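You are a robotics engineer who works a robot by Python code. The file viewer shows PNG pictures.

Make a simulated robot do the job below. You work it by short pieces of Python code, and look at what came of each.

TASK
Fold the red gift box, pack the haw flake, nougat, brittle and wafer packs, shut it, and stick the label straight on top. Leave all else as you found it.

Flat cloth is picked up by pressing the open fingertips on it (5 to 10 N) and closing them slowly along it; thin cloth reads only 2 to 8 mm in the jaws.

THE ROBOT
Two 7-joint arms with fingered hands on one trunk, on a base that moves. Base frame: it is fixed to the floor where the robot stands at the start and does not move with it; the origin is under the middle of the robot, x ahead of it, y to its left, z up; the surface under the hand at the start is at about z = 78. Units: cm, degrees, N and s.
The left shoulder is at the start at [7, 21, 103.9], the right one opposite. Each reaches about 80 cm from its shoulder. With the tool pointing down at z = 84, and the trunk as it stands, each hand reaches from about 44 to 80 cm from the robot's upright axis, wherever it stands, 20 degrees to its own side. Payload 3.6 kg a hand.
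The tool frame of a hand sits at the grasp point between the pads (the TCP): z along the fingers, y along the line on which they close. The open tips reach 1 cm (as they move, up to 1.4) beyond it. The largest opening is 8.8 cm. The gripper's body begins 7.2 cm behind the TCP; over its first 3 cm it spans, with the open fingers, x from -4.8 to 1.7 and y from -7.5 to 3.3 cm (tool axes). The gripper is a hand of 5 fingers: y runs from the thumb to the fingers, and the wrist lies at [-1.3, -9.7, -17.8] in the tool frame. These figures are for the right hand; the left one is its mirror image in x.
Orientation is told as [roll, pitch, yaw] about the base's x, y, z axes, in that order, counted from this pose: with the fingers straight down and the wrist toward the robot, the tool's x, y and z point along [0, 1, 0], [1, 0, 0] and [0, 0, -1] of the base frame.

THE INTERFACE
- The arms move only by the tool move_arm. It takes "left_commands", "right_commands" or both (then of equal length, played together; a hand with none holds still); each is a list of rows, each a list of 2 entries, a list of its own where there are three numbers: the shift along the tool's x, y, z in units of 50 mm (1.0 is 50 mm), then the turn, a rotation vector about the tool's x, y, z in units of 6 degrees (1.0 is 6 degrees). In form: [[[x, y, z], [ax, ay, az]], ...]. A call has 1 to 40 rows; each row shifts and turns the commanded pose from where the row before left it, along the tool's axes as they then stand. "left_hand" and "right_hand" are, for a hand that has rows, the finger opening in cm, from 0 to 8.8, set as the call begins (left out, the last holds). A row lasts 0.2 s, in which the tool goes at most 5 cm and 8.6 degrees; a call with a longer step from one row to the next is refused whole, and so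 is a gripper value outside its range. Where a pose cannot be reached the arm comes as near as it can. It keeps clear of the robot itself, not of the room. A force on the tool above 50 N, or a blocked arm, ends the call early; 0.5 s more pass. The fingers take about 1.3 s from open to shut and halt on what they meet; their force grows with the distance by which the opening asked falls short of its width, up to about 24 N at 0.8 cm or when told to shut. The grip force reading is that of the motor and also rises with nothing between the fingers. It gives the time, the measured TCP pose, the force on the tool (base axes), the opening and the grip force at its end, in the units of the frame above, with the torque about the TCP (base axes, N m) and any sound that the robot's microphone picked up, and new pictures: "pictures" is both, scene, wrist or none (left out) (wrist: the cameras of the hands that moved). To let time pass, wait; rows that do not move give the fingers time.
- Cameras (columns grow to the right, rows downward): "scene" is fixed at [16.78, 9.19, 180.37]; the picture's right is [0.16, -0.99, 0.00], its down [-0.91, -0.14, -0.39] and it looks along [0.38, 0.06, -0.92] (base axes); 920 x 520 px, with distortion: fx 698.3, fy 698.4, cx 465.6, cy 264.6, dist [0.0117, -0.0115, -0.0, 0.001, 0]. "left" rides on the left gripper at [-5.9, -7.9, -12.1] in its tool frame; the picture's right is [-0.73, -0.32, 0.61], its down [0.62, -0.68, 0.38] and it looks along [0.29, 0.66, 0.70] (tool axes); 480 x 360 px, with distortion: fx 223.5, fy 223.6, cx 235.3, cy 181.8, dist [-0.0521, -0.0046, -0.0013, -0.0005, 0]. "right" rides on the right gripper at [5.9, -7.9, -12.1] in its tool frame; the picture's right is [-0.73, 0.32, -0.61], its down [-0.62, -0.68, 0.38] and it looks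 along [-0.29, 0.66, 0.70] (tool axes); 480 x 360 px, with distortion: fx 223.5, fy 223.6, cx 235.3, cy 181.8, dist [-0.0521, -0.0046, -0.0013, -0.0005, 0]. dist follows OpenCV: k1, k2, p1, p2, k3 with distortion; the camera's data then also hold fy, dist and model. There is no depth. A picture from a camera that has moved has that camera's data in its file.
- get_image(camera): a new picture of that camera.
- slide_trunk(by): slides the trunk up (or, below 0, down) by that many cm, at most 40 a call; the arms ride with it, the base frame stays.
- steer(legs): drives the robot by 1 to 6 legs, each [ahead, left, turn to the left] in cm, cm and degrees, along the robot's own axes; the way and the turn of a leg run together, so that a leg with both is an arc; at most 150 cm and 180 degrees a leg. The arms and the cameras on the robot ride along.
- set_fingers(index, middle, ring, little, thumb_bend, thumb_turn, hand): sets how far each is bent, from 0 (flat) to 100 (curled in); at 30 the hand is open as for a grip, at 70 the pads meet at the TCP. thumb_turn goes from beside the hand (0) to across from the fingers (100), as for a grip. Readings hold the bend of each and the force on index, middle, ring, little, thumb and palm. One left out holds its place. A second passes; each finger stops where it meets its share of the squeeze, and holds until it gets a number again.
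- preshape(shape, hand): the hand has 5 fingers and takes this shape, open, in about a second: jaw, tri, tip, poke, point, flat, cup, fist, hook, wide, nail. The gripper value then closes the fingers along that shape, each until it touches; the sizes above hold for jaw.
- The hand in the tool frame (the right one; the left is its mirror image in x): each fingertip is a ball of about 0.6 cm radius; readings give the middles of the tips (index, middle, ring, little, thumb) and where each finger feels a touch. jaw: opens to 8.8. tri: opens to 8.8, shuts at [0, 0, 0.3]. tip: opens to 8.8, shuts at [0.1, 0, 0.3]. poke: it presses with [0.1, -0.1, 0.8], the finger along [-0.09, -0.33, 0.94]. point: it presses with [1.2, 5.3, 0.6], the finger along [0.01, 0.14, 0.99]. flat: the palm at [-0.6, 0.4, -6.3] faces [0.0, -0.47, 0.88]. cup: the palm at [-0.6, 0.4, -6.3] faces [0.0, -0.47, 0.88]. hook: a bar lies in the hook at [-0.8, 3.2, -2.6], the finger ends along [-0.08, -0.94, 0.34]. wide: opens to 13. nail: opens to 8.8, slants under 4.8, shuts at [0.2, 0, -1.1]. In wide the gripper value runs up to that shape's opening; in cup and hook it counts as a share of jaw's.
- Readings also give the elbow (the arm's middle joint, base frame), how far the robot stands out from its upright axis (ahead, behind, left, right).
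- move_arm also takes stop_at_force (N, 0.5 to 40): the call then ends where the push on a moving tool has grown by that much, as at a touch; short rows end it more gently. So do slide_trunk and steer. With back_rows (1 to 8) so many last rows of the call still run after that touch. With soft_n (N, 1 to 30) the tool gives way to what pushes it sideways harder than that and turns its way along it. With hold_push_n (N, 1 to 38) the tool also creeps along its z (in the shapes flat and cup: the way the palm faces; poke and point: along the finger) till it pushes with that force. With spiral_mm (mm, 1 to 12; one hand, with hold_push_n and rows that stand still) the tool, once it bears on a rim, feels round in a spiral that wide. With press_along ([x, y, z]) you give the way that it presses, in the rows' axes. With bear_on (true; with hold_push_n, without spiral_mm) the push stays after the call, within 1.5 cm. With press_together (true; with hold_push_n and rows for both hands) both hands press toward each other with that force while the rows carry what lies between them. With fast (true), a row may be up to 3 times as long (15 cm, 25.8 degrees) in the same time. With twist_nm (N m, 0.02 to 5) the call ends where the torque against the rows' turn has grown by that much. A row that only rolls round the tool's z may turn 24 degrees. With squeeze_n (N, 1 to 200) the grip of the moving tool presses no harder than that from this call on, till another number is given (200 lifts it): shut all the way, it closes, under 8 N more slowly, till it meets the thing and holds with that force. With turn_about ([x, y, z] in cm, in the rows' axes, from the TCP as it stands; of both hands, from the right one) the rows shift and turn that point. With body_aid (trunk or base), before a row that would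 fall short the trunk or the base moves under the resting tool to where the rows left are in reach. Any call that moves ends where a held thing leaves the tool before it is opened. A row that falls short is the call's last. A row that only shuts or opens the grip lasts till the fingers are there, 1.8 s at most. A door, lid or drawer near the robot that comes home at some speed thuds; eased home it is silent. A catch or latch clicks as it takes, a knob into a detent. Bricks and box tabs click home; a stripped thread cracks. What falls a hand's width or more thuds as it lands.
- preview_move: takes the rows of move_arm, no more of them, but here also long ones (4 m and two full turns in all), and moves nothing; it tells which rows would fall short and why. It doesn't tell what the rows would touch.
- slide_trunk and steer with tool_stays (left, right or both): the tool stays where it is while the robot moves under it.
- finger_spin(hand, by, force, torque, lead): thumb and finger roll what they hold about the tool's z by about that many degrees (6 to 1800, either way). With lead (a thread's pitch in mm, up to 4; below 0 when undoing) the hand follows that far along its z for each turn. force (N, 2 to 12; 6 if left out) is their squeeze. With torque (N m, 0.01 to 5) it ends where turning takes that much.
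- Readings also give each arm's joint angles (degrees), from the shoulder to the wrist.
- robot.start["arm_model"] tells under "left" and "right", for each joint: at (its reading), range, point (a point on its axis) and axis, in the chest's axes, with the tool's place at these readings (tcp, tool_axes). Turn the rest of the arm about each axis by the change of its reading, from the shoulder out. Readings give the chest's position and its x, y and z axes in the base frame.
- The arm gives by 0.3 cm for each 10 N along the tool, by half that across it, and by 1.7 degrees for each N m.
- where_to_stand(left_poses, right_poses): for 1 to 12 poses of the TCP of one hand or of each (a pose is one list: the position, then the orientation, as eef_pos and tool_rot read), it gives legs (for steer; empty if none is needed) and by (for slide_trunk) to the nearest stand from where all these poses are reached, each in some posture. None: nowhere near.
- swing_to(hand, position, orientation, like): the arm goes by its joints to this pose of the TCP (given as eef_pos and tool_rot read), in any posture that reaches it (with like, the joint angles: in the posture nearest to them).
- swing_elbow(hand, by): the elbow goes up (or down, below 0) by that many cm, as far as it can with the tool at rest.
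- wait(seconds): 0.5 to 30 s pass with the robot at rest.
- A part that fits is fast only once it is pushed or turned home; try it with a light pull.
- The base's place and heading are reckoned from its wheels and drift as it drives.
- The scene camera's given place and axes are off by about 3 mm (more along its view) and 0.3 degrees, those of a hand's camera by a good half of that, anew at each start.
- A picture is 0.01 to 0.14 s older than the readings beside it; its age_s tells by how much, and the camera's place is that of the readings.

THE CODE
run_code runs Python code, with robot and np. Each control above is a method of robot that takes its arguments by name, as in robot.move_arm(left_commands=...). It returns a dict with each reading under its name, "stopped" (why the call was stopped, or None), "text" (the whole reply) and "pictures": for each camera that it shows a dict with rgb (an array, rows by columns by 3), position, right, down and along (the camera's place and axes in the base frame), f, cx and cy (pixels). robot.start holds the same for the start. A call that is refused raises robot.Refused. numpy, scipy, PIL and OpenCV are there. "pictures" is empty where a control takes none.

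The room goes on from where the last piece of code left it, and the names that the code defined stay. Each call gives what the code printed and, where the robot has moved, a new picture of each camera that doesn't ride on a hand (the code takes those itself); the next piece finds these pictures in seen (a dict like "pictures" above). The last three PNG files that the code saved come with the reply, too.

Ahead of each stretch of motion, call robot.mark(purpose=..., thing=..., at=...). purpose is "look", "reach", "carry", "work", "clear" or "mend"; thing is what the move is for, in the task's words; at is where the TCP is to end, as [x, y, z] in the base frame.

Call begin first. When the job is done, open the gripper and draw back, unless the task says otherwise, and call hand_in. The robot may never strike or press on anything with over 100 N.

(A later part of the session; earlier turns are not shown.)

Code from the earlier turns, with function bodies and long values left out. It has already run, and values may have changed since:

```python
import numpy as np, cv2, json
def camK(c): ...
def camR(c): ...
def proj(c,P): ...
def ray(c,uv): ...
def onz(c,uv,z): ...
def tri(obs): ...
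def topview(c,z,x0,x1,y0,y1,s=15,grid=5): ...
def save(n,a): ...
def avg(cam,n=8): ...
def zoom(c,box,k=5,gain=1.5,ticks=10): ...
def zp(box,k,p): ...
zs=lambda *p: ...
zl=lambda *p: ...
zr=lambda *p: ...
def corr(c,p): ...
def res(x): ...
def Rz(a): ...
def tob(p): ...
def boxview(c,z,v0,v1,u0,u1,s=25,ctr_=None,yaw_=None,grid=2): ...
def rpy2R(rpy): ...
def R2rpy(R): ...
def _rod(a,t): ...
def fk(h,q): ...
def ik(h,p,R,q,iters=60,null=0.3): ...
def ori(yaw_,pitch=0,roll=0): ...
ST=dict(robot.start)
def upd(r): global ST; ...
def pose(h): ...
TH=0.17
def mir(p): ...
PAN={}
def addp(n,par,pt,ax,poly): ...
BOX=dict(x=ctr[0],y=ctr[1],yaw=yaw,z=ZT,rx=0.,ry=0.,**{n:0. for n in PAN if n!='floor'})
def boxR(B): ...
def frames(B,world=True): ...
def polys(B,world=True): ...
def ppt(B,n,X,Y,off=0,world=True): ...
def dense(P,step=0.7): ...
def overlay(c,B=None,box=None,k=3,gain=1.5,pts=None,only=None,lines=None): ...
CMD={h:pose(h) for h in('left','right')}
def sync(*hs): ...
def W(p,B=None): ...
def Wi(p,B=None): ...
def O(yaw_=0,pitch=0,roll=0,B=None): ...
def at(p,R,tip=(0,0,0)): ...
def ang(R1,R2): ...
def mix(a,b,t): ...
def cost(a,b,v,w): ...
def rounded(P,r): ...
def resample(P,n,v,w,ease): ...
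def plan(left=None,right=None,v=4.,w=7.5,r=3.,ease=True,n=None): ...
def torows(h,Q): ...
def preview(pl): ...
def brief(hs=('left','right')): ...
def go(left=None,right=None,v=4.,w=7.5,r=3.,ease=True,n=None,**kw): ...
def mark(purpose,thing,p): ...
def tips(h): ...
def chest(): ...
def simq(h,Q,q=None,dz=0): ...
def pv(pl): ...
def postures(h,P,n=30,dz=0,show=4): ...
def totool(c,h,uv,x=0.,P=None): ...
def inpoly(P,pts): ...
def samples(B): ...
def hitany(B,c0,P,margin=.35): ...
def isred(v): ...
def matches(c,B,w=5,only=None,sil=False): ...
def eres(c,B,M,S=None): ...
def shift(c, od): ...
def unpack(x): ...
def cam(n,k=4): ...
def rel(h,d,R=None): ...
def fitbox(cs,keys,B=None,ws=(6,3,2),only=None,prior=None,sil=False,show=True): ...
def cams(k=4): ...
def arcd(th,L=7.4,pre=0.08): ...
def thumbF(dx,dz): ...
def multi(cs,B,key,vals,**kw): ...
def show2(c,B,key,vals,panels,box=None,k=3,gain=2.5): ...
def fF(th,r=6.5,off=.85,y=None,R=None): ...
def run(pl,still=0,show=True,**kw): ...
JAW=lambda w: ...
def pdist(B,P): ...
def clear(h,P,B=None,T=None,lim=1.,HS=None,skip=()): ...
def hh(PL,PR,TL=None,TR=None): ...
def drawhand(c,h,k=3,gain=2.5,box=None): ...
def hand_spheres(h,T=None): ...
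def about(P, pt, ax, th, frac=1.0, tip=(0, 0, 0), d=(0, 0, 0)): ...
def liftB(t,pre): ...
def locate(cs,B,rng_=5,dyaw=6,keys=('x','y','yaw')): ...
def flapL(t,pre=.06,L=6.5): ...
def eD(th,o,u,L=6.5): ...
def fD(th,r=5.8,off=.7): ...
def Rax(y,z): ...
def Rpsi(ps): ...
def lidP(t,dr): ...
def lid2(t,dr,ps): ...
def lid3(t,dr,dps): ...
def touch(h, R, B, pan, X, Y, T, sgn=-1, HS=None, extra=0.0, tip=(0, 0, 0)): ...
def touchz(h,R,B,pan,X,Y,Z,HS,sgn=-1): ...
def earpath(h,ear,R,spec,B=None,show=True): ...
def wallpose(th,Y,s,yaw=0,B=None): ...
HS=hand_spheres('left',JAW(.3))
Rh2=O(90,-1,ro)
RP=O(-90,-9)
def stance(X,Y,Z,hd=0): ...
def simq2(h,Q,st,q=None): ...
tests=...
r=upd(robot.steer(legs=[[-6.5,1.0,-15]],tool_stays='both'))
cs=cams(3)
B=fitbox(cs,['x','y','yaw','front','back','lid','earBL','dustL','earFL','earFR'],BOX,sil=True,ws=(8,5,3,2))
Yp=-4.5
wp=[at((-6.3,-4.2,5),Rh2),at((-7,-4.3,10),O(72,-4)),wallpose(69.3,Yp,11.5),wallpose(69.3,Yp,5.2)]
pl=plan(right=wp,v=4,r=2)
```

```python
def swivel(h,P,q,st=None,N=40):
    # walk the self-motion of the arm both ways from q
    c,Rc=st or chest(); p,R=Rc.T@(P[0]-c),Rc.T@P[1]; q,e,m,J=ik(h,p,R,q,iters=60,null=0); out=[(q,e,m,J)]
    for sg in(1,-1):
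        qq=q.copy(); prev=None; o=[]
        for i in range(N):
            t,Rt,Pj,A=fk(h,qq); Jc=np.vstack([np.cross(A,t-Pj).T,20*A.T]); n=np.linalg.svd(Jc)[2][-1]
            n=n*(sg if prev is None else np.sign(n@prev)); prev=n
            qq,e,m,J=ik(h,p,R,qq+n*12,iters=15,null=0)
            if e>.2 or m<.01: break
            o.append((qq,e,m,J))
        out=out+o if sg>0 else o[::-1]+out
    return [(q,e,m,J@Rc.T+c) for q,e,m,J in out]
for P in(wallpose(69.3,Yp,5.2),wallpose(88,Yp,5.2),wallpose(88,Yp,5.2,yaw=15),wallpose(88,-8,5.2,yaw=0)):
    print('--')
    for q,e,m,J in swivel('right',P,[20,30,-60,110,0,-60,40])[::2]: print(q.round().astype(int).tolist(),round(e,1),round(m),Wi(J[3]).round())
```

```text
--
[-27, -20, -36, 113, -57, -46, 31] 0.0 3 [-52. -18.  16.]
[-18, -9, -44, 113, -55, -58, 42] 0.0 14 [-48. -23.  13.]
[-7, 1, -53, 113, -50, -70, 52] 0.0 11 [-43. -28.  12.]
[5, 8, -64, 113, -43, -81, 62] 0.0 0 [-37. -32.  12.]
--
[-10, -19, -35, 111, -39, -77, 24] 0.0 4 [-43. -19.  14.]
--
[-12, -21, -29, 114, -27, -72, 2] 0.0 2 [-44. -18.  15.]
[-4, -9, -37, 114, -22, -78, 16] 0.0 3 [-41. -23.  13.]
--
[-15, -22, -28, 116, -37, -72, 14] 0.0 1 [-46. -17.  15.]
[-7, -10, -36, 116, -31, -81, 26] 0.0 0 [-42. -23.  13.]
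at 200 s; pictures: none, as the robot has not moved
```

```python
def Rroll(h_yaw,pitch,rho):  # rho>0: the back (+X) side of the hand is lower
    Rb_=Rz(BOX['yaw']); return Rb_@_rod(np.array([0,1.,0]),np.radians(rho))@Rb_.T@O(h_yaw,pitch)
EE=np.array([4.4,.4,-6.45])
def earpt(th,e,s,rho,sx=1): 
    return Wi(ppt({**BOX,'back':th,'earBL':e,'front':th,'earFL':e},'earBL' if sx>0 else 'earFL',sx*(8.1+s),12.25+rho))
for th,e in((55.3,73.5),(65,77),(75,81),(83,84),(90,86)): print(th,earpt(th,e,5.6,7.65).round(2),earpt(th,e,6.68,5.3).round(2))
HSl=hand_spheres('left')
path=[((8.5,14.2,10.2),0,55.3,73.5),((7.8,14.2,8.85),0,55.3,73.5),((6.3,13.7,8.3),2,65,77),((4.9,13.25,7.85),7,75,81),((3.85,12.9,7.3),12,83,84),((3.0,12.7,6.8),15,90,86)]
QP=[at(p,Rroll(-90,-3.5,rho),EE) for p,rho,th,e in path]
for P,(p,rho,th,e),(q,er,m,J) in zip(QP,path,simq('left',QP)):
    print(Wi(P[0]).round(1),round(m),clear('left',P,{**BOX,'back':th,'earBL':e},HS=HSl,lim=.7))
pl=plan(left=[at((6.5,14.2,17.5),Rroll(-90,-5,0),EE)]+QP[:3],v=2.5,r=1)
for P in pl['left']: print(Wi(P[0]).round(1),clear('left',P,BOX,HS=HSl,lim=.7))
```

```text
55.3 [ 5.26 14.42  8.86] [ 7.72 13.76  8.47]
65 [ 3.71 13.97  8.31] [ 6.24 13.44  8.32]
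75 [ 2.25 13.45  7.45] [ 4.77 13.08  7.89]
83 [ 1.23 13.05  6.57] [ 3.68 12.8   7.36]
90 [ 0.47 12.78  5.69] [ 2.81 12.62  6.76]
[ 4.1 14.2  3.7] 19 [(0.67, 'little', 'earBL')]
[ 3.4 14.2  2.4] 20 [(0.37, 'little', 'earBL'), (0.6, 'palm', 'earBL')]
[ 1.7 13.7  2. ] 20 [(0.4, 'palm', 'earBL'), (0.45, 'little', 'earBL')]
[-0.3 13.3  2. ] 19 [(0.39, 'palm', 'earBL'), (0.51, 'little', 'earBL')]
[-1.8 12.9  1.9] 17 [(0.37, 'palm', 'earBL'), (0.55, 'little', 'earBL')]
[-2.9 12.7  1.7] 16 [(0.43, 'palm', 'earBL'), (0.47, 'ring', 'floor'), (0.57, 'middle', 'floor'), (0.6, 'little', 'earBL'), (0.62, 'palm', 'earFL'), (0.64, 'ring', 'table')]
[ 1.6 14.  11.3] []
[ 2.6 14.1  9.3] []
[ 3.2 14.1  7.2] []
[ 3.7 14.2  5.1] []
[ 3.7 14.2  2.9] [(0.48, 'little', 'earBL')]
[ 2.4 13.9  2.2] [(0.42, 'palm', 'earBL')]
[ 1.7 13.7  2. ] [(0.33, 'palm', 'earBL')]
at 200 s; pictures: none, as the robot has not moved
```

```python
pl=plan(left=[at((6.5,14.2,17.5),Rroll(-90,-5,0),EE),QP[0],at((7.6,14.15,8.6),Rroll(-90,-3.5,0),EE),at((6.2,13.7,8.05),Rroll(-90,-3.5,2),EE)],v=2,r=.8)
mark('work','left ears of the red gift box',pl['left'][-1][0])
r=run(pl,still=2)
print(r['left_touch'],r['left_fingertips'])
cs=cams(2)
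B=fitbox(cs,['x','y','yaw','front','back','lid','earBL','dustL','earFL','earFR'],{**BOX,'back':62},sil=True,ws=(10,6,3,2))
save('a.png',overlay(cs[0],B,box=(110,50,520,450),k=3,gain=1.5))
save('b.png',overlay(cs[1],B,k=2,gain=2)); save('c.png',overlay(cs[2],B,box=(240,0,480,180),k=4,gain=2.5))
```

```text
t 202.1 stopped: None ["left joints allow a turn about the tool's z of: [50.0, -40.0]", 'stops so far: 1, the hardest at 52 N']
left box [ 1.43 13.66  1.88] rpy [ -1.8  -3.5 -90.1] err [-0.16  0.01  0.13] 0.3 F [0.2, -0.3, 0.6] w 8.06 ff [0.0, 0.0, 0.0, 0.0, 0.0, 0.6] q [54, 48, -77, 72, 115, -60, -84]
Traceback (most recent call last):
  File "code87", line 4, in <module>
    print(r['left_touch'],r['left_fingertips'])
          ~^^^^^^^^^^^^^^
KeyError: 'left_touch'
at 202 s; pictures: scene
```

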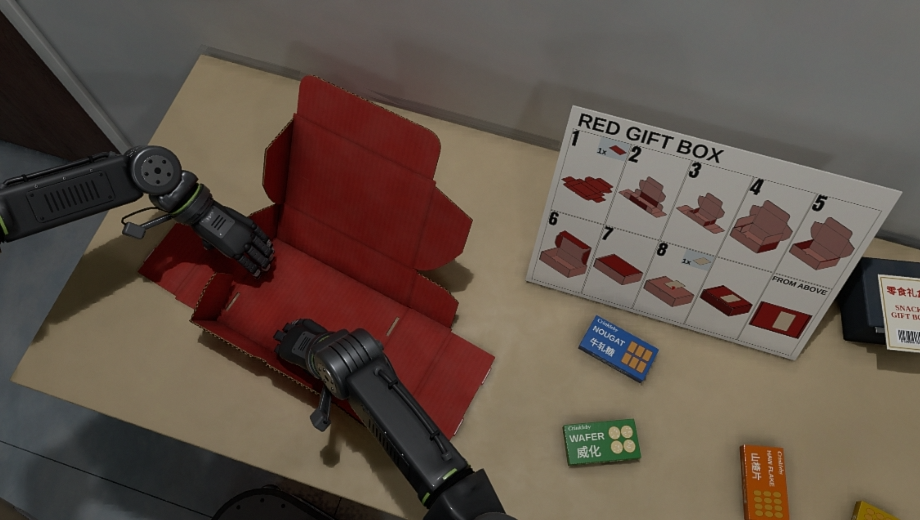

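```python
def look(B0,keys=None,ws=(10,6,3,2),k=2,cbox=None,abox=(110,50,520,450)):
    global cs
    cs=cams(k)
    B=fitbox(cs,keys or ['x','y','yaw','front','back','lid','earBL','dustL','earFL','earFR'],B0,sil=True,ws=ws)
    save('a.png',overlay(cs[0],B,box=abox,k=3,gain=1.5))
    save('b.png',overlay(cs[1],B,k=2,gain=2)); save('c.png',overlay(cs[2],B,box=cbox,k=4 if cbox else 2,gain=2.5))
    return B
B=look({**BOX,'back':62},cbox=(240,0,480,180))
```

```text
{'x': 47.5, 'y': 37.55, 'yaw': -19.9, 'front': 69.45, 'back': 59.74, 'lid': -0.84, 'earBL': 71.38, 'dustL': 93.04, 'earFL': 83.88, 'earFR': -8.41} [(153, 0.38), (86, 0.33), (26, 0.53)]
at 205 s; pictures: a.png, b.png, c.png
```

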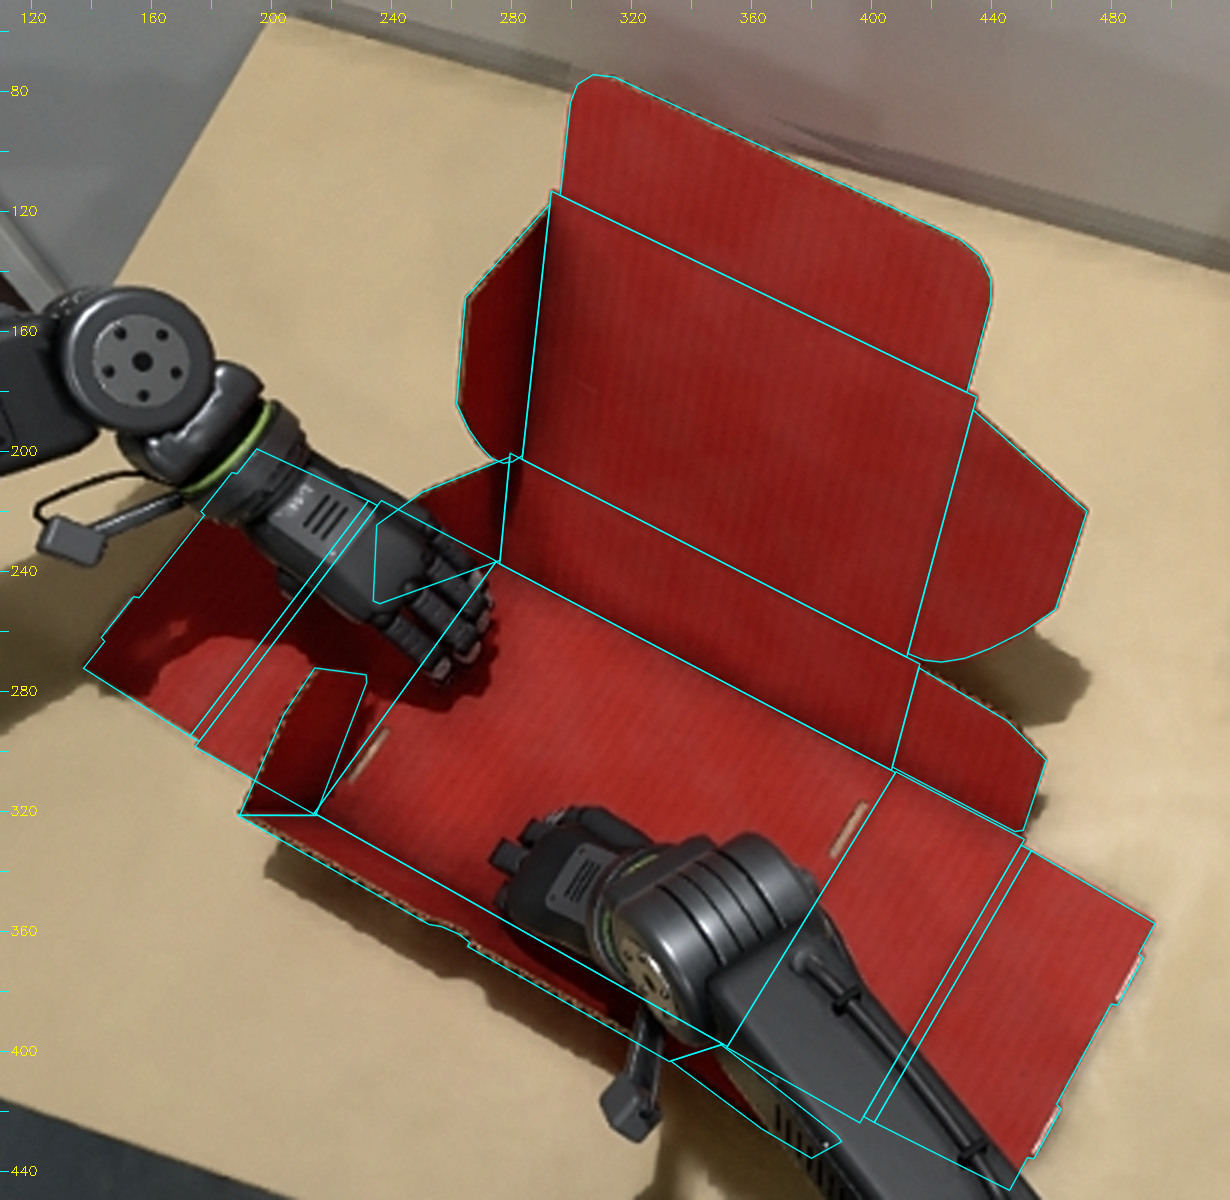

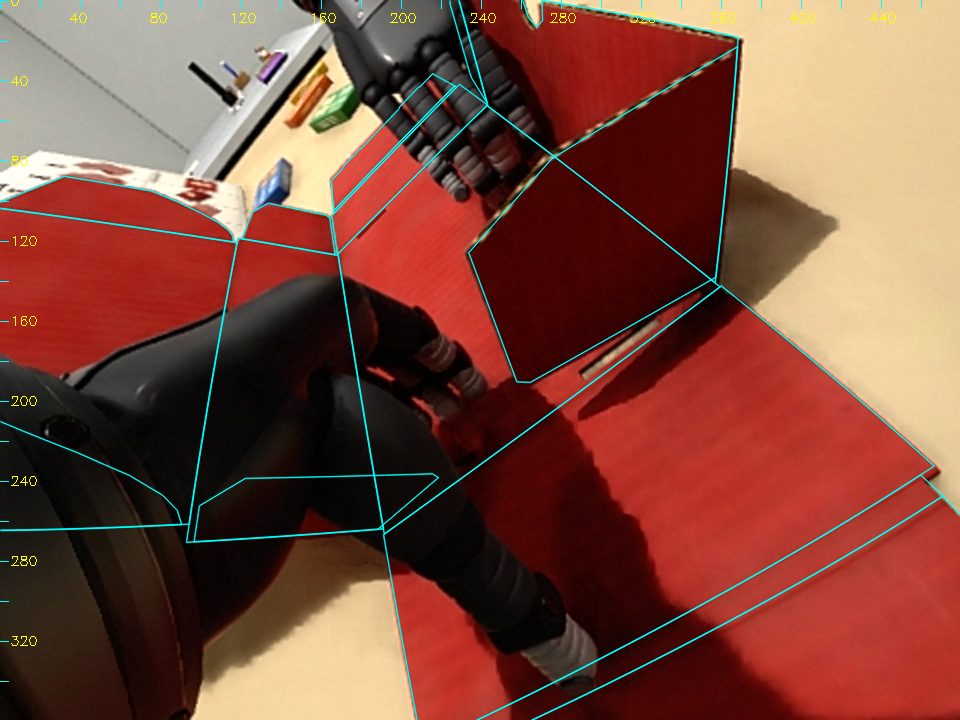

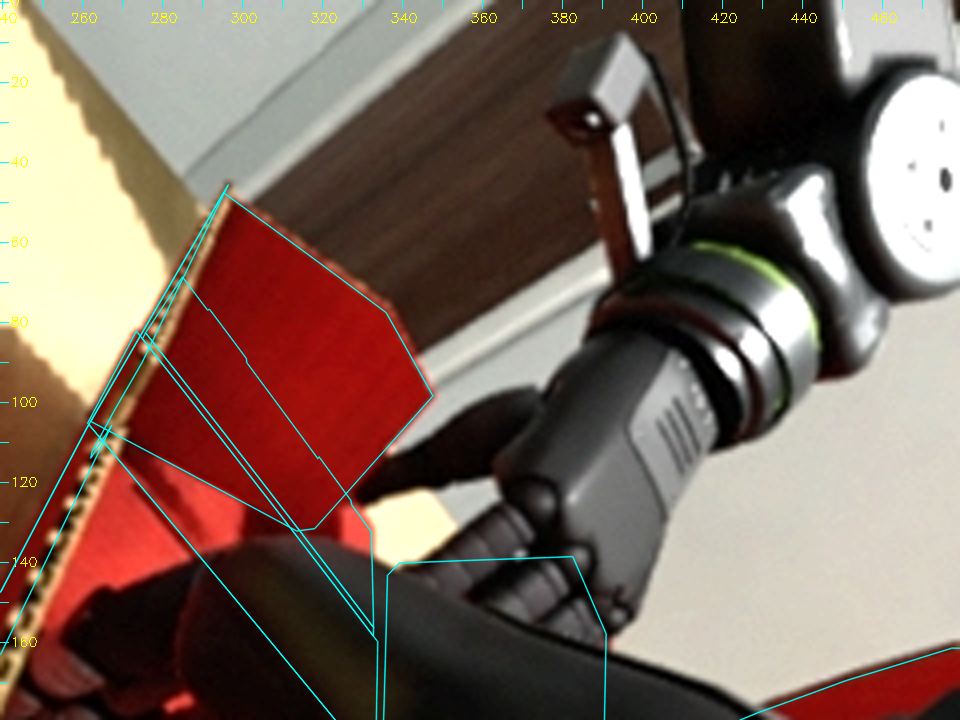

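```python
BOX.update(x=B['x'],y=B['y'],yaw=B['yaw'])
r=upd(robot.set_fingers(index=16,middle=16,ring=16,little=16,thumb_bend=0,thumb_turn=72,hand='left'))
print(r['left_fingertips'],r['left_bend']); brief(('left',))
tipw=W(earpt(59.2,73,5.6,7.65)); p,R=pose('left'); CC=R.T@(tipw-p); print(CC)
HSl=hand_spheres('left')
path=[(64,78,3),(70,84,7),(77,87,13),(83,88,16),(88,88,16)]
QP=[at(earpt(th,e,5.6,7.65),Rroll(-90,-3.5,rho),CC) for th,e,rho in path]
for P,(th,e,rho),(q,er,m,J) in zip(QP,path,simq('left',QP)):
    print(Wi(P[0]).round(1),round(m),clear('left',P,{**BOX,'back':th,'earBL':e,'front':69.3},HS=HSl,lim=.7,skip=('table',)))
print(clear('left',pose('left'),{**BOX,'back':59.2,'earBL':73},HS=HSl,lim=.7))
```

```text
[[-0.74, 6.59, -0.71], [0.85, 6.88, -0.16], [2.59, 6.58, -0.68], [4.01, 5.58, -2.11], [-3.58, -6.42, -1.04]] [16.0, 16.0, 17.0, 17.0, 8.0, 68.0]
left box [ 1.39 13.65  1.88] rpy [ -1.9  -3.6 -90. ] err [-0.14  0.01  0.13] 0.2 F [-0.1, -0.5, 0.6] w 11.8 ff [0.0, 0.1, 0.0, 0.1, 0.1, 0.5] q [54, 48, -77, 72, 115, -60, -85]
[ 3.06368869 -0.41140906 -6.90901797]
[ 0.4 13.   1.7] 21 [(0.39, 'palm', 'earBL')]
[-1.  12.2  1.5] 20 [(0.25, 'palm', 'earBL')]
[-2.6 11.8  1.3] 18 [(-0.0, 'palm', 'earBL')]
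[-3.6 11.7  0.8] 17 [(-0.21, 'palm', 'earBL'), (0.23, 'palm', 'earFL'), (0.37, 'middle', 'floor'), (0.37, 'ring', 'floor')]
[-4.2 11.7  0.2] 17 [(-0.51, 'palm', 'earFL'), (-0.33, 'palm', 'earBL'), (-0.26, 'middle', 'floor'), (-0.26, 'ring', 'floor'), (0.66, 'little', 'floor'), (0.69, 'index', 'floor')]
[(0.45, 'palm', 'earBL')]
at 208 s; pictures: scene
```

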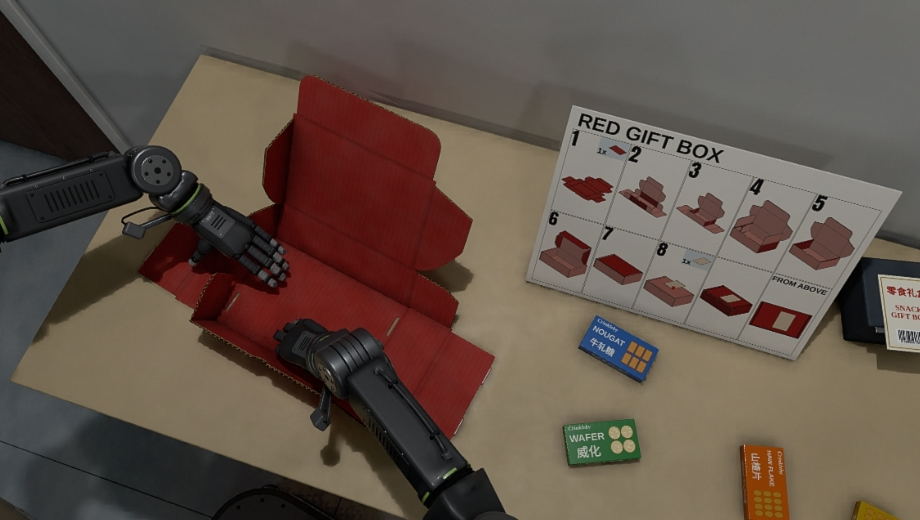

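```python
sync('left')
mark('work','left ears of the red gift box',QP[1][0])
r=go(left=QP[:2],v=1.2,r=.5,still=2)
B=look({**BOX,'back':71,'earBL':84},cbox=(240,0,480,180))
```

```text
t 210.0 stopped: None ["left joints allow a turn about the tool's z of: [40.0, -40.0]", 'stops so far: 1, the hardest at 52 N']
left box [-0.94 12.23  1.5 ] rpy [ -7.2  -3.2 -89.7] err [ 0.07 -0.01 -0.01] 0.4 F [-0.2, -0.8, 0.8] w 11.81 ff [0.1, 0.0, 0.1, 0.0, 0.0, 0.1] q [54, 48, -78, 75, 115, -62, -79]
{'x': 47.49, 'y': 37.54, 'yaw': -19.87, 'front': 71.23, 'back': 59.49, 'lid': 1.36, 'earBL': 71.81, 'dustL': 92.29, 'earFL': 83.58, 'earFR': -38.53} [(154, 0.3), (77, 0.45), (30, 0.77)]
at 211 s; pictures: scene, a.png, b.png, c.png
```

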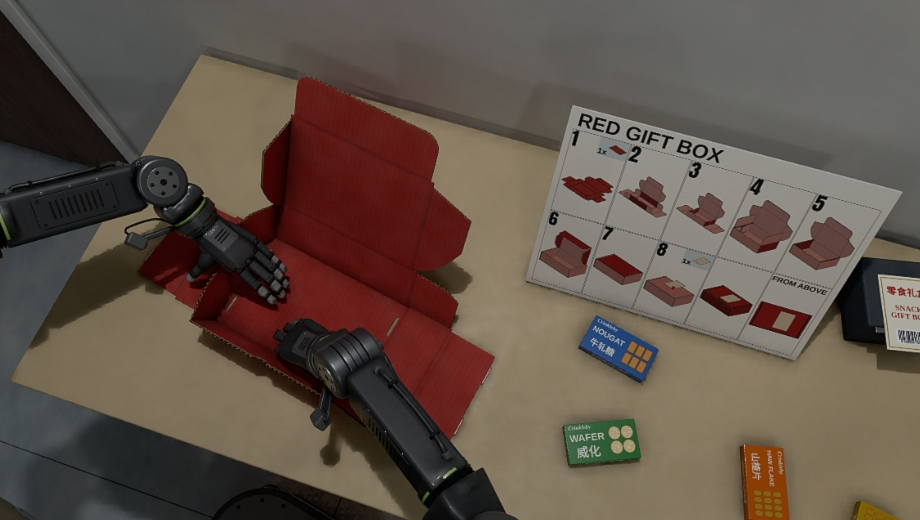

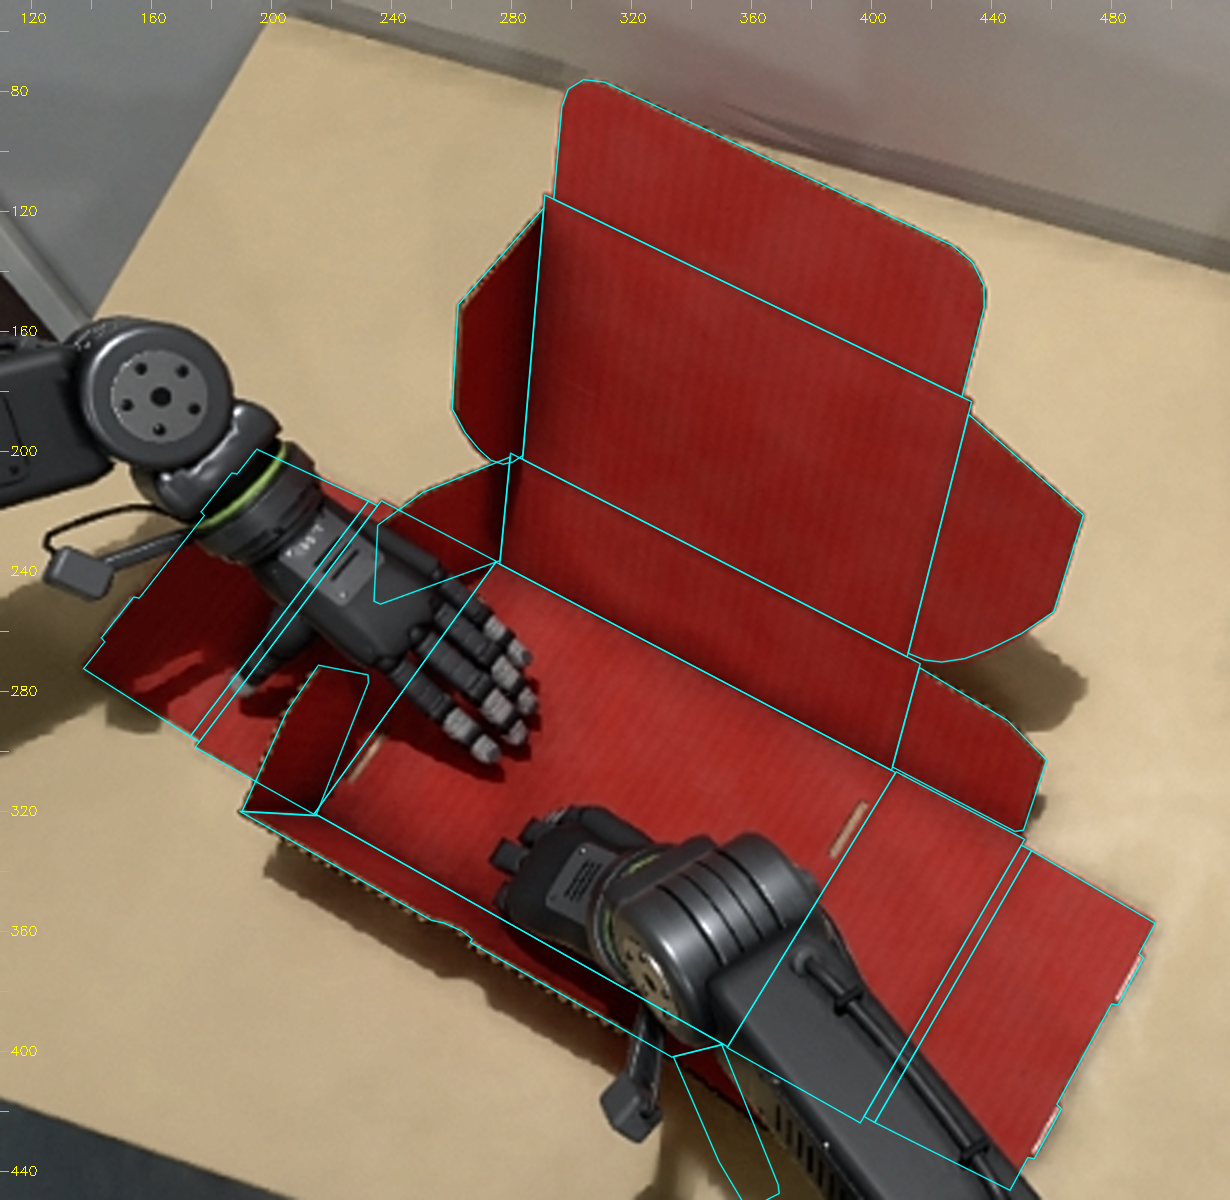

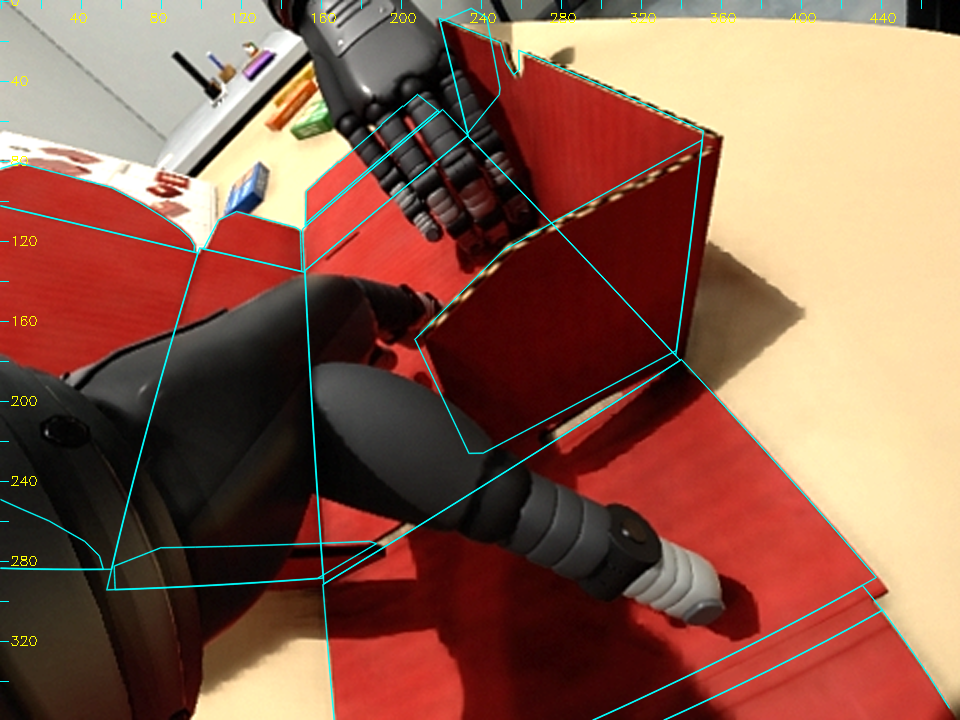

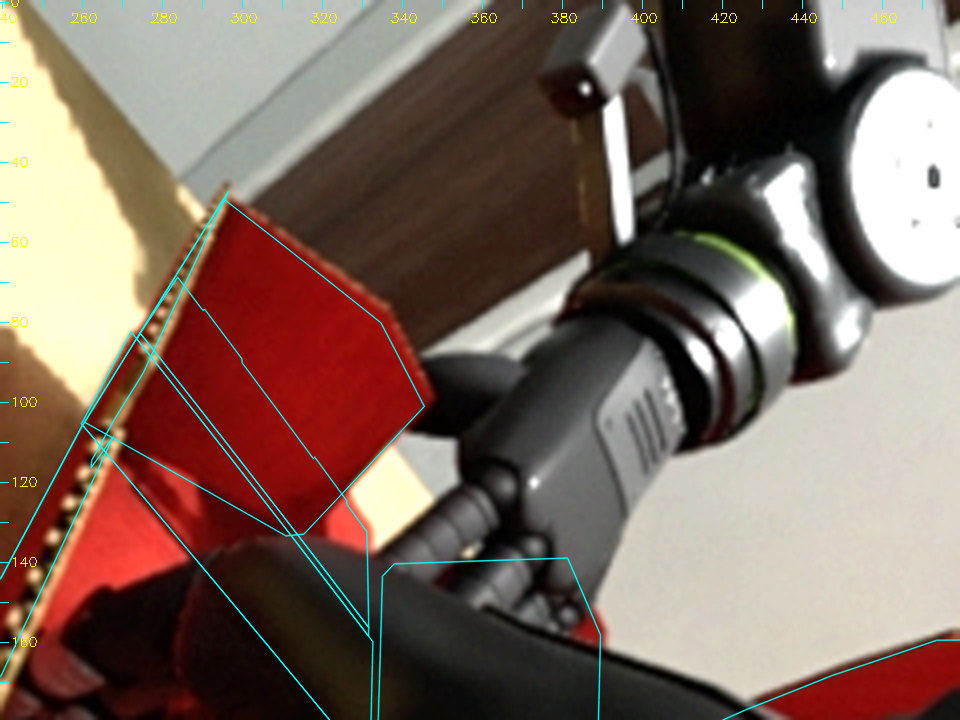

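```python
BOX.update(back=59.7,earBL=72.5,front=69.5,earFL=85,lid=1.)
def earpinch(th,e,s=2.,rho=6.4,roll=-16,pitch=0,B=None):
    # left hand on the back-left ear; roll is the lean of the hand when the wall stands at 90
    B={**(B or BOX),'back':th,'earBL':e}; Rp,t=frames(B)['earBL']; p=Rp@np.array([8.1+s,12.25+rho,TH/2])+t
    y=Rp[:,2]; z=-Rp[:,0]; x=np.cross(y,z); R=np.stack([x,y,z],1)
    R=R@_rod(np.array([0,1.,0]),np.radians(-roll))@_rod(np.array([1.,0,0]),np.radians(pitch))
    return (p,R),B
HSc=hand_spheres('left',JAW(.2))
P,Bt=earpinch(90,90,roll=-16); print((Rz(BOX['yaw']).T@P[1]).round(2))
for s,rho,roll,e in[(2,6.4,-10,97),(2,6.4,-16,97),(2,6.4,-22,97),(2,6.7,-16,97),(3,6.6,-22,97),(4,6.6,-30,97),(3,6.6,-22,105),(4,6.6,-30,105),(4,6.6,-36,100)]:
    P,Bt=earpinch(91,e,s,rho,roll)
    print(s,rho,roll,e,Wi(P[0]).round(1),[c for c in clear('left',P,Bt,HS=HSc,lim=.8,skip=('earBL','earFL','table'))],[(f,(clear('left',P,{**Bt,'front':f},HS=HSc,lim=3,skip=[k for k in list(PAN)+['table'] if k!='earFL'])+[(9,)])[0][:2]) for f in(69,75,82,90)],[round(m) for q,er,m,J in simq('left',[earpinch(60,72.5,s,rho,roll)[0],P])])
```

```text
[[ 0.96 -0.    0.28]
 [-0.   -1.   -0.  ]
 [ 0.28  0.   -0.96]]
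2 6.4 -10 97 [ 1.7 11.5  2. ] [(-1.06, 'palm', 'dustL'), (0.3, 'little', 'dustL')] [(69, (1.61, 'thumb')), (75, (1.44, 'thumbbase')), (82, (0.91, 'thumbbase')), (90, (0.51, 'thumbbase'))] [0, 40]
2 6.4 -16 97 [ 1.7 11.5  2. ] [(-1.01, 'palm', 'dustL'), (0.41, 'little', 'dustL'), (0.77, 'index', 'floor')] [(69, (1.29, 'thumbbase')), (75, (0.81, 'thumbbase')), (82, (0.42, 'thumbbase')), (90, (0.18, 'thumbbase'))] [0, 38]
2 6.4 -22 97 [ 1.7 11.5  2. ] [(-0.33, 'palm', 'dustL'), (0.73, 'index', 'floor'), (0.74, 'little', 'dustL')] [(69, (0.56, 'thumbbase')), (75, (0.22, 'thumbbase')), (82, (-0.01, 'thumbbase')), (90, (-0.06, 'thumbbase'))] [2, 43]
2 6.7 -16 97 [ 1.4 11.4  2. ] [(-0.8, 'palm', 'dustL'), (0.51, 'little', 'dustL'), (0.77, 'index', 'floor')] [(69, (1.02, 'thumbbase')), (75, (0.57, 'thumbbase')), (82, (0.2, 'thumbbase')), (90, (0.04, 'thumb'))] [0, 38]
3 6.6 -22 97 [ 1.5 11.4  3. ] [(-0.7, 'palm', 'dustL'), (0.54, 'little', 'dustL')] [(69, (0.8, 'thumbbase')), (75, (0.44, 'thumbbase')), (82, (0.16, 'thumbbase')), (90, (-0.14, 'thumb'))] [2, 43]
4 6.6 -30 97 [ 1.5 11.4  4. ] [(-0.08, 'palm', 'dustL')] [(69, (0.49, 'thumbbase')), (75, (0.29, 'thumbbase')), (82, (0.17, 'thumb')), (90, (-0.2, 'thumb'))] [8, 40]
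3 6.6 -22 105 [ 1.7 10.5  3. ] [(-0.62, 'palm', 'dustL')] [(69, (0.43, 'thumbbase')), (75, (0.01, 'thumbbase')), (82, (-0.36, 'thumbbase')), (90, (-0.1, 'thumb'))] [2, 39]
4 6.6 -30 105 [ 1.7 10.5  4. ] [(0.11, 'palm', 'dustL')] [(69, (0.19, 'thumbbase')), (75, (-0.08, 'thumbbase')), (82, (-0.05, 'thumb')), (90, (0.23, 'thumb'))] [8, 37]
4 6.6 -36 100 [ 1.5 11.1  4. ] [] [(69, (-0.33, 'thumbbase')), (75, (-0.44, 'thumbbase')), (82, (-0.49, 'thumb')), (90, (-0.38, 'thumb'))] [12, 37]
at 211 s; pictures: none, as the robot has not moved
```

```python
s_,rho_,roll_=4.,6.6,-31
G0,Bt=earpinch(59.7,88,s_,rho_,roll_)
print(Wi(G0[0]).round(2),R2rpy(Rz(BOX['yaw']).T@G0[1]).round(1))
p0=Wi(pose('left')[0])
wp=[at(p0+[0.2,.3,3.5],Rroll(-90,-2,4)),(G0[0]+Rz(BOX['yaw'])@[-2.,.2,.6],G0[1]),G0]
pl=plan(left=wp,v=1.6,r=1)
T6=JAW(6.5)
for P,(q,e,m,J) in zip(pl['left'],simq('left',pl['left'])): print(Wi(P[0]).round(1),round(m),clear('left',P,BOX,T=T6,lim=.8))
for th in(60,70,80,86,91):
    P,Bt=earpinch(th,90,s_,rho_,roll_); print(th,Wi(P[0]).round(1),clear('left',P,Bt,HS=HSc,lim=.8,skip=('earBL','table')),hh(P,pose('right'),JAW(.2)))
P,Bt=earpinch(91,90,s_,rho_,roll_); print([(f,clear('left',P,{**Bt,'front':f},HS=HSc,lim=.5,skip=('earBL','table','dustL'))) for f in(75,82,90)])
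print(pv(pl))
```

```text
[ 4.42 12.48  6.87] [  0.7  -1.  -91.7]
[-1.  12.3  2.2] 20 []
[-0.8 12.4  3.6] 21 []
[-0.5 12.5  5. ] 21 []
[ 0.5 12.6  6. ] 21 []
[ 1.6 12.6  6.9] 21 []
[ 3.  12.6  7.3] 21 []
[ 3.9 12.5  7. ] 20 [(0.52, 'palm', 'dustL')]
[ 4.4 12.5  6.9] 20 [(0.04, 'palm', 'dustL'), (0.48, 'little', 'dustL')]
60 [ 4.4 12.3  6.8] [(-0.0, 'palm', 'dustL'), (0.53, 'little', 'dustL')] (11.9, 'index', 'little')
70 [ 3.3 12.3  6.1] [(-0.0, 'palm', 'dustL'), (0.53, 'little', 'dustL')] (10.9, 'index', 'little')
80 [ 2.3 12.3  5.2] [(-0.0, 'palm', 'dustL'), (0.53, 'little', 'dustL')] (9.9, 'index', 'little')
86 [ 1.8 12.3  4.5] [(-0.0, 'palm', 'dustL'), (0.53, 'little', 'dustL')] (9.3, 'index', 'little')
91 [ 1.4 12.3  4. ] [(-0.0, 'palm', 'dustL'), (0.53, 'little', 'dustL')] (8.9, 'index', 'little')
[(75, []), (82, []), (90, [(0.48, 'thumb', 'earFL')])]
8 rows; ['every row is in reach']
None
at 213 s; pictures: scene
```

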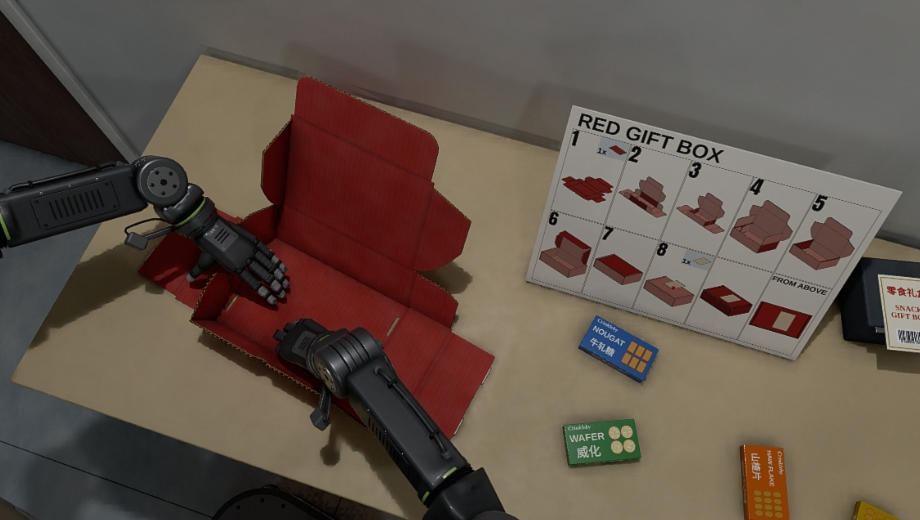

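```python
s_,rho_,roll_=4.,6.45,-37
G0,Bt=earpinch(59.7,88,s_,rho_,roll_)
print(clear('left',G0,BOX,T=T6,lim=1.2))
wp=[at(p0+[0.2,.3,3.8],Rroll(-90,-2,3)),(G0[0]+Rz(BOX['yaw'])@[-2.,.2,.6],G0[1]),G0]
mark('mend','back-left ear of the red gift box',G0[0])
r=go(left=wp,v=1.6,r=1,left_hand=6.5)
print(r['left_fingertips'],r['left_shape'])
B=look(BOX,keys=['x','y','yaw','front','back','lid','earBL','dustL','earFL'],cbox=(240,0,480,180))
```

```text
[(0.77, 'palm', 'dustL'), (1.0, 'thumb', 'earBL'), (1.15, 'little', 'dustL')]
t 215.2 stopped: None ["left joints allow a turn about the tool's z of: [110.0, -40.0]", 'stops so far: 1, the hardest at 52 N']
left box [ 4.6  12.5   6.76] rpy [  6.5  -1.1 -92. ] err [ 0.06  0.01 -0.03] 0.4 F [-0.2, 0.3, 0.2] w 6.47 ff [0.0, 0.0, 0.0, 0.1, 0.0, 0.0] q [60, 50, -77, 79, 110, -58, -80]
[[-0.54, 3.88, 0.34], [0.87, 3.94, 0.36], [2.3, 3.9, 0.01], [3.64, 3.87, -1.25], [0.0, -3.89, 0.23]] jaw
{'x': 47.44, 'y': 37.58, 'yaw': -20.05, 'front': 69.85, 'back': 60.54, 'lid': -0.18, 'earBL': 69.27, 'dustL': 92.93, 'earFL': 85.93} [(153, 0.41), (86, 0.5), (29, 0.55)]
at 216 s; pictures: scene, a.png, b.png, c.png
```

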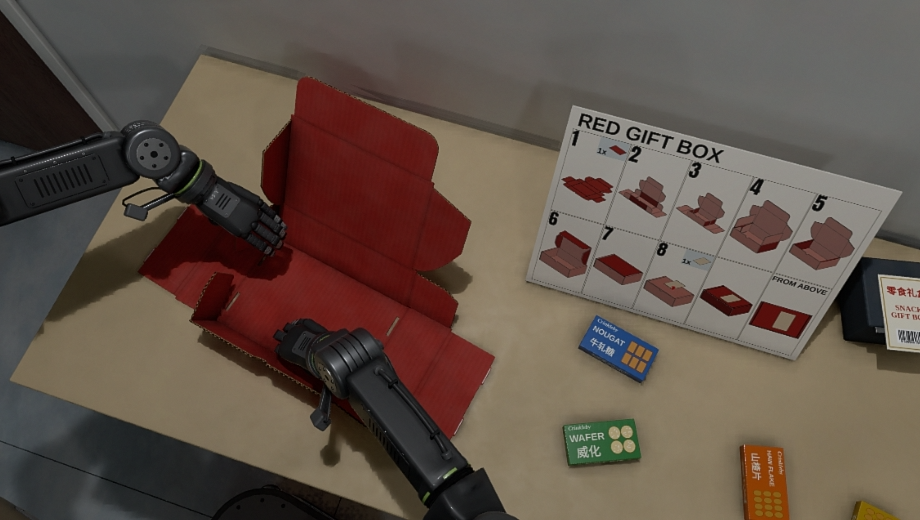

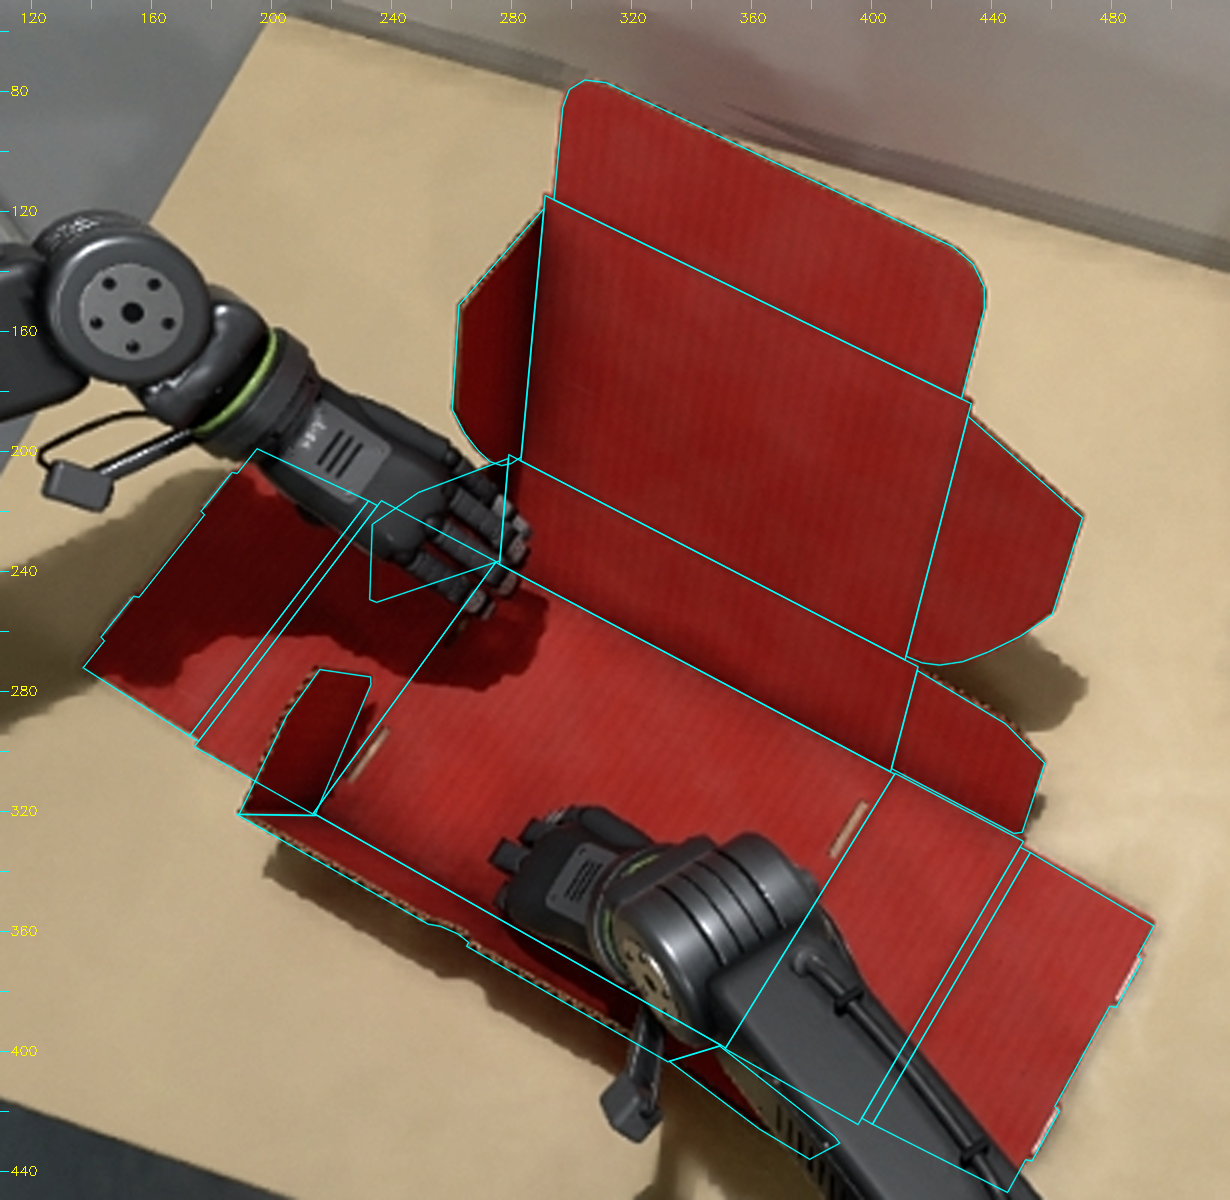

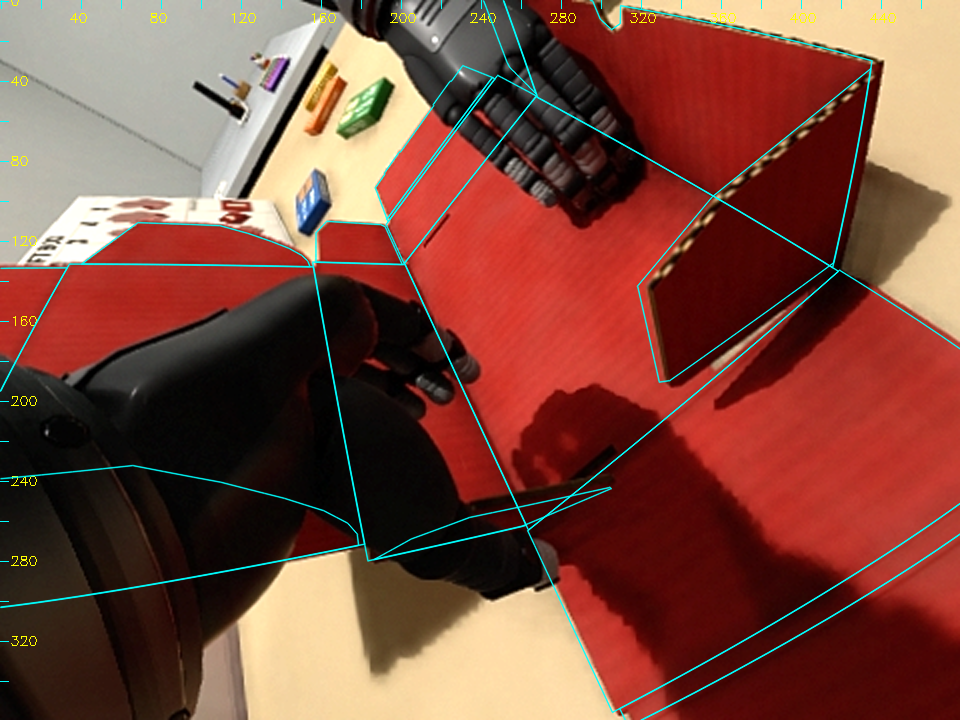

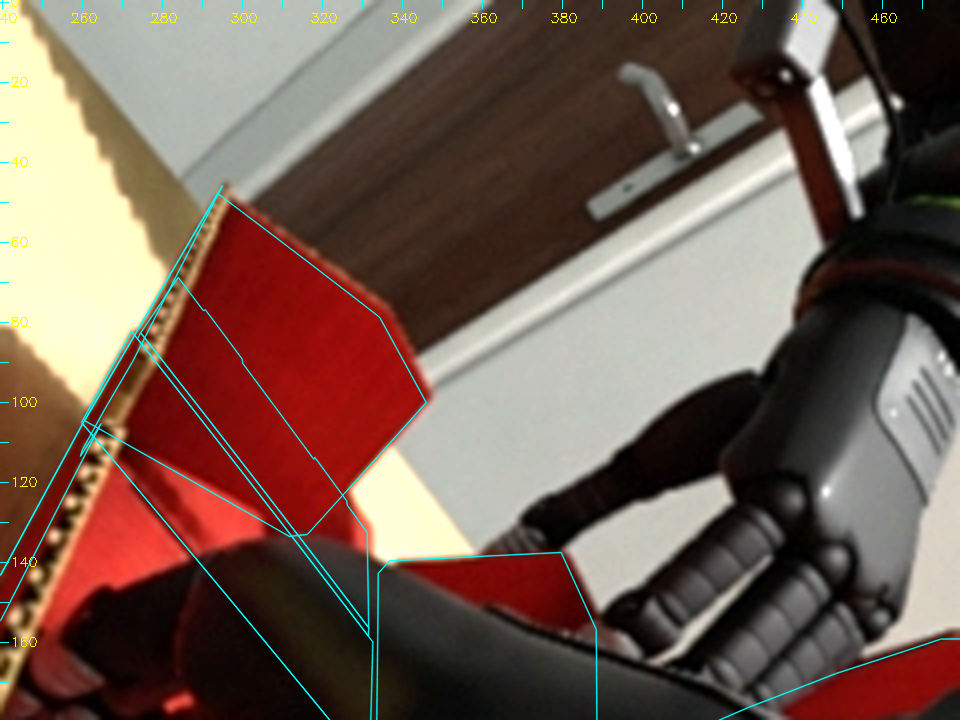

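```python
BOX.update(x=47.47,y=37.56,yaw=-19.93)
mark('work','back-left ear of the red gift box',G0[0])
r=run({'left':[CMD['left']]},left_hand=0,squeeze_n=22)
P1=CMD['left']
Q=[about(P1,(8.1,0,.085),(0,-1,0),a) for a in np.linspace(0,28,8)[1:]]
mark('work','back wall of the red gift box',Q[-1][0])
r=go(left=Q,v=1.2,w=5,r=.2,still=2)
B=look({**BOX,'back':88,'earBL':88},keys=['x','y','yaw','front','back','lid','dustL','earFL'],cbox=(240,0,480,180)); brief()
```

```text
t 219.4 stopped: None ["left joints allow a turn about the tool's z of: [110.0, -40.0]", 'stops so far: 1, the hardest at 52 N']
left box [ 4.58 12.38  6.77] rpy [  6.6  -0.9 -92.2] err [-0.02 -0.09 -0.02] 0.5 F [0.0, -2.6, -0.1] w 0.01 ff [9.5, 5.2, 3.8, 3.2, 19.7, 0.1] q [60, 50, -77, 79, 110, -57, -80]
t 221.8 stopped: None ["left joints allow a turn about the tool's z of: [180.0, -10.0]", 'stops so far: 1, the hardest at 52 N']
left box [ 1.83 12.4   4.4 ] rpy [ 34.7   0.4 -92.4] err [-0.03 -0.07  0.05] 0.6 F [0.4, -2.5, 0.9] w 0.01 ff [10.0, 5.1, 3.5, 3.5, 19.9, 0.0] q [46, 62, -77, 101, 92, -23, -84]
{'x': 47.56, 'y': 37.68, 'yaw': -19.67, 'front': 72.6, 'back': 87.36, 'lid': 0.13, 'dustL': 90.38, 'earFL': 80.74} [(139, 0.36), (99, 0.73), (36, 0.5)]
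left box [ 1.83 12.4   4.4 ] rpy [ 34.7   0.4 -92.4] err [-0.03 -0.07  0.05] 0.6 F [0.4, -2.5, 0.9] w 0.01 ff [10.0, 5.1, 3.5, 3.5, 19.9, 0.0] q [46, 62, -77, 101, 92, -23, -84]
right box [-6.52 -4.36  0.75] rpy [-4.  -1.2 90.4] err [-0.06 -0.08  0.27] 0.2 F [-2.8, 0.0, 17.5] w 7.47 ff [0.0, 12.8, 0.1, 0.0, 4.6, 0.1] q [48, 25, -81, 94, 66, -47, -29]
at 223 s; pictures: scene, a.png, b.png, c.png
```

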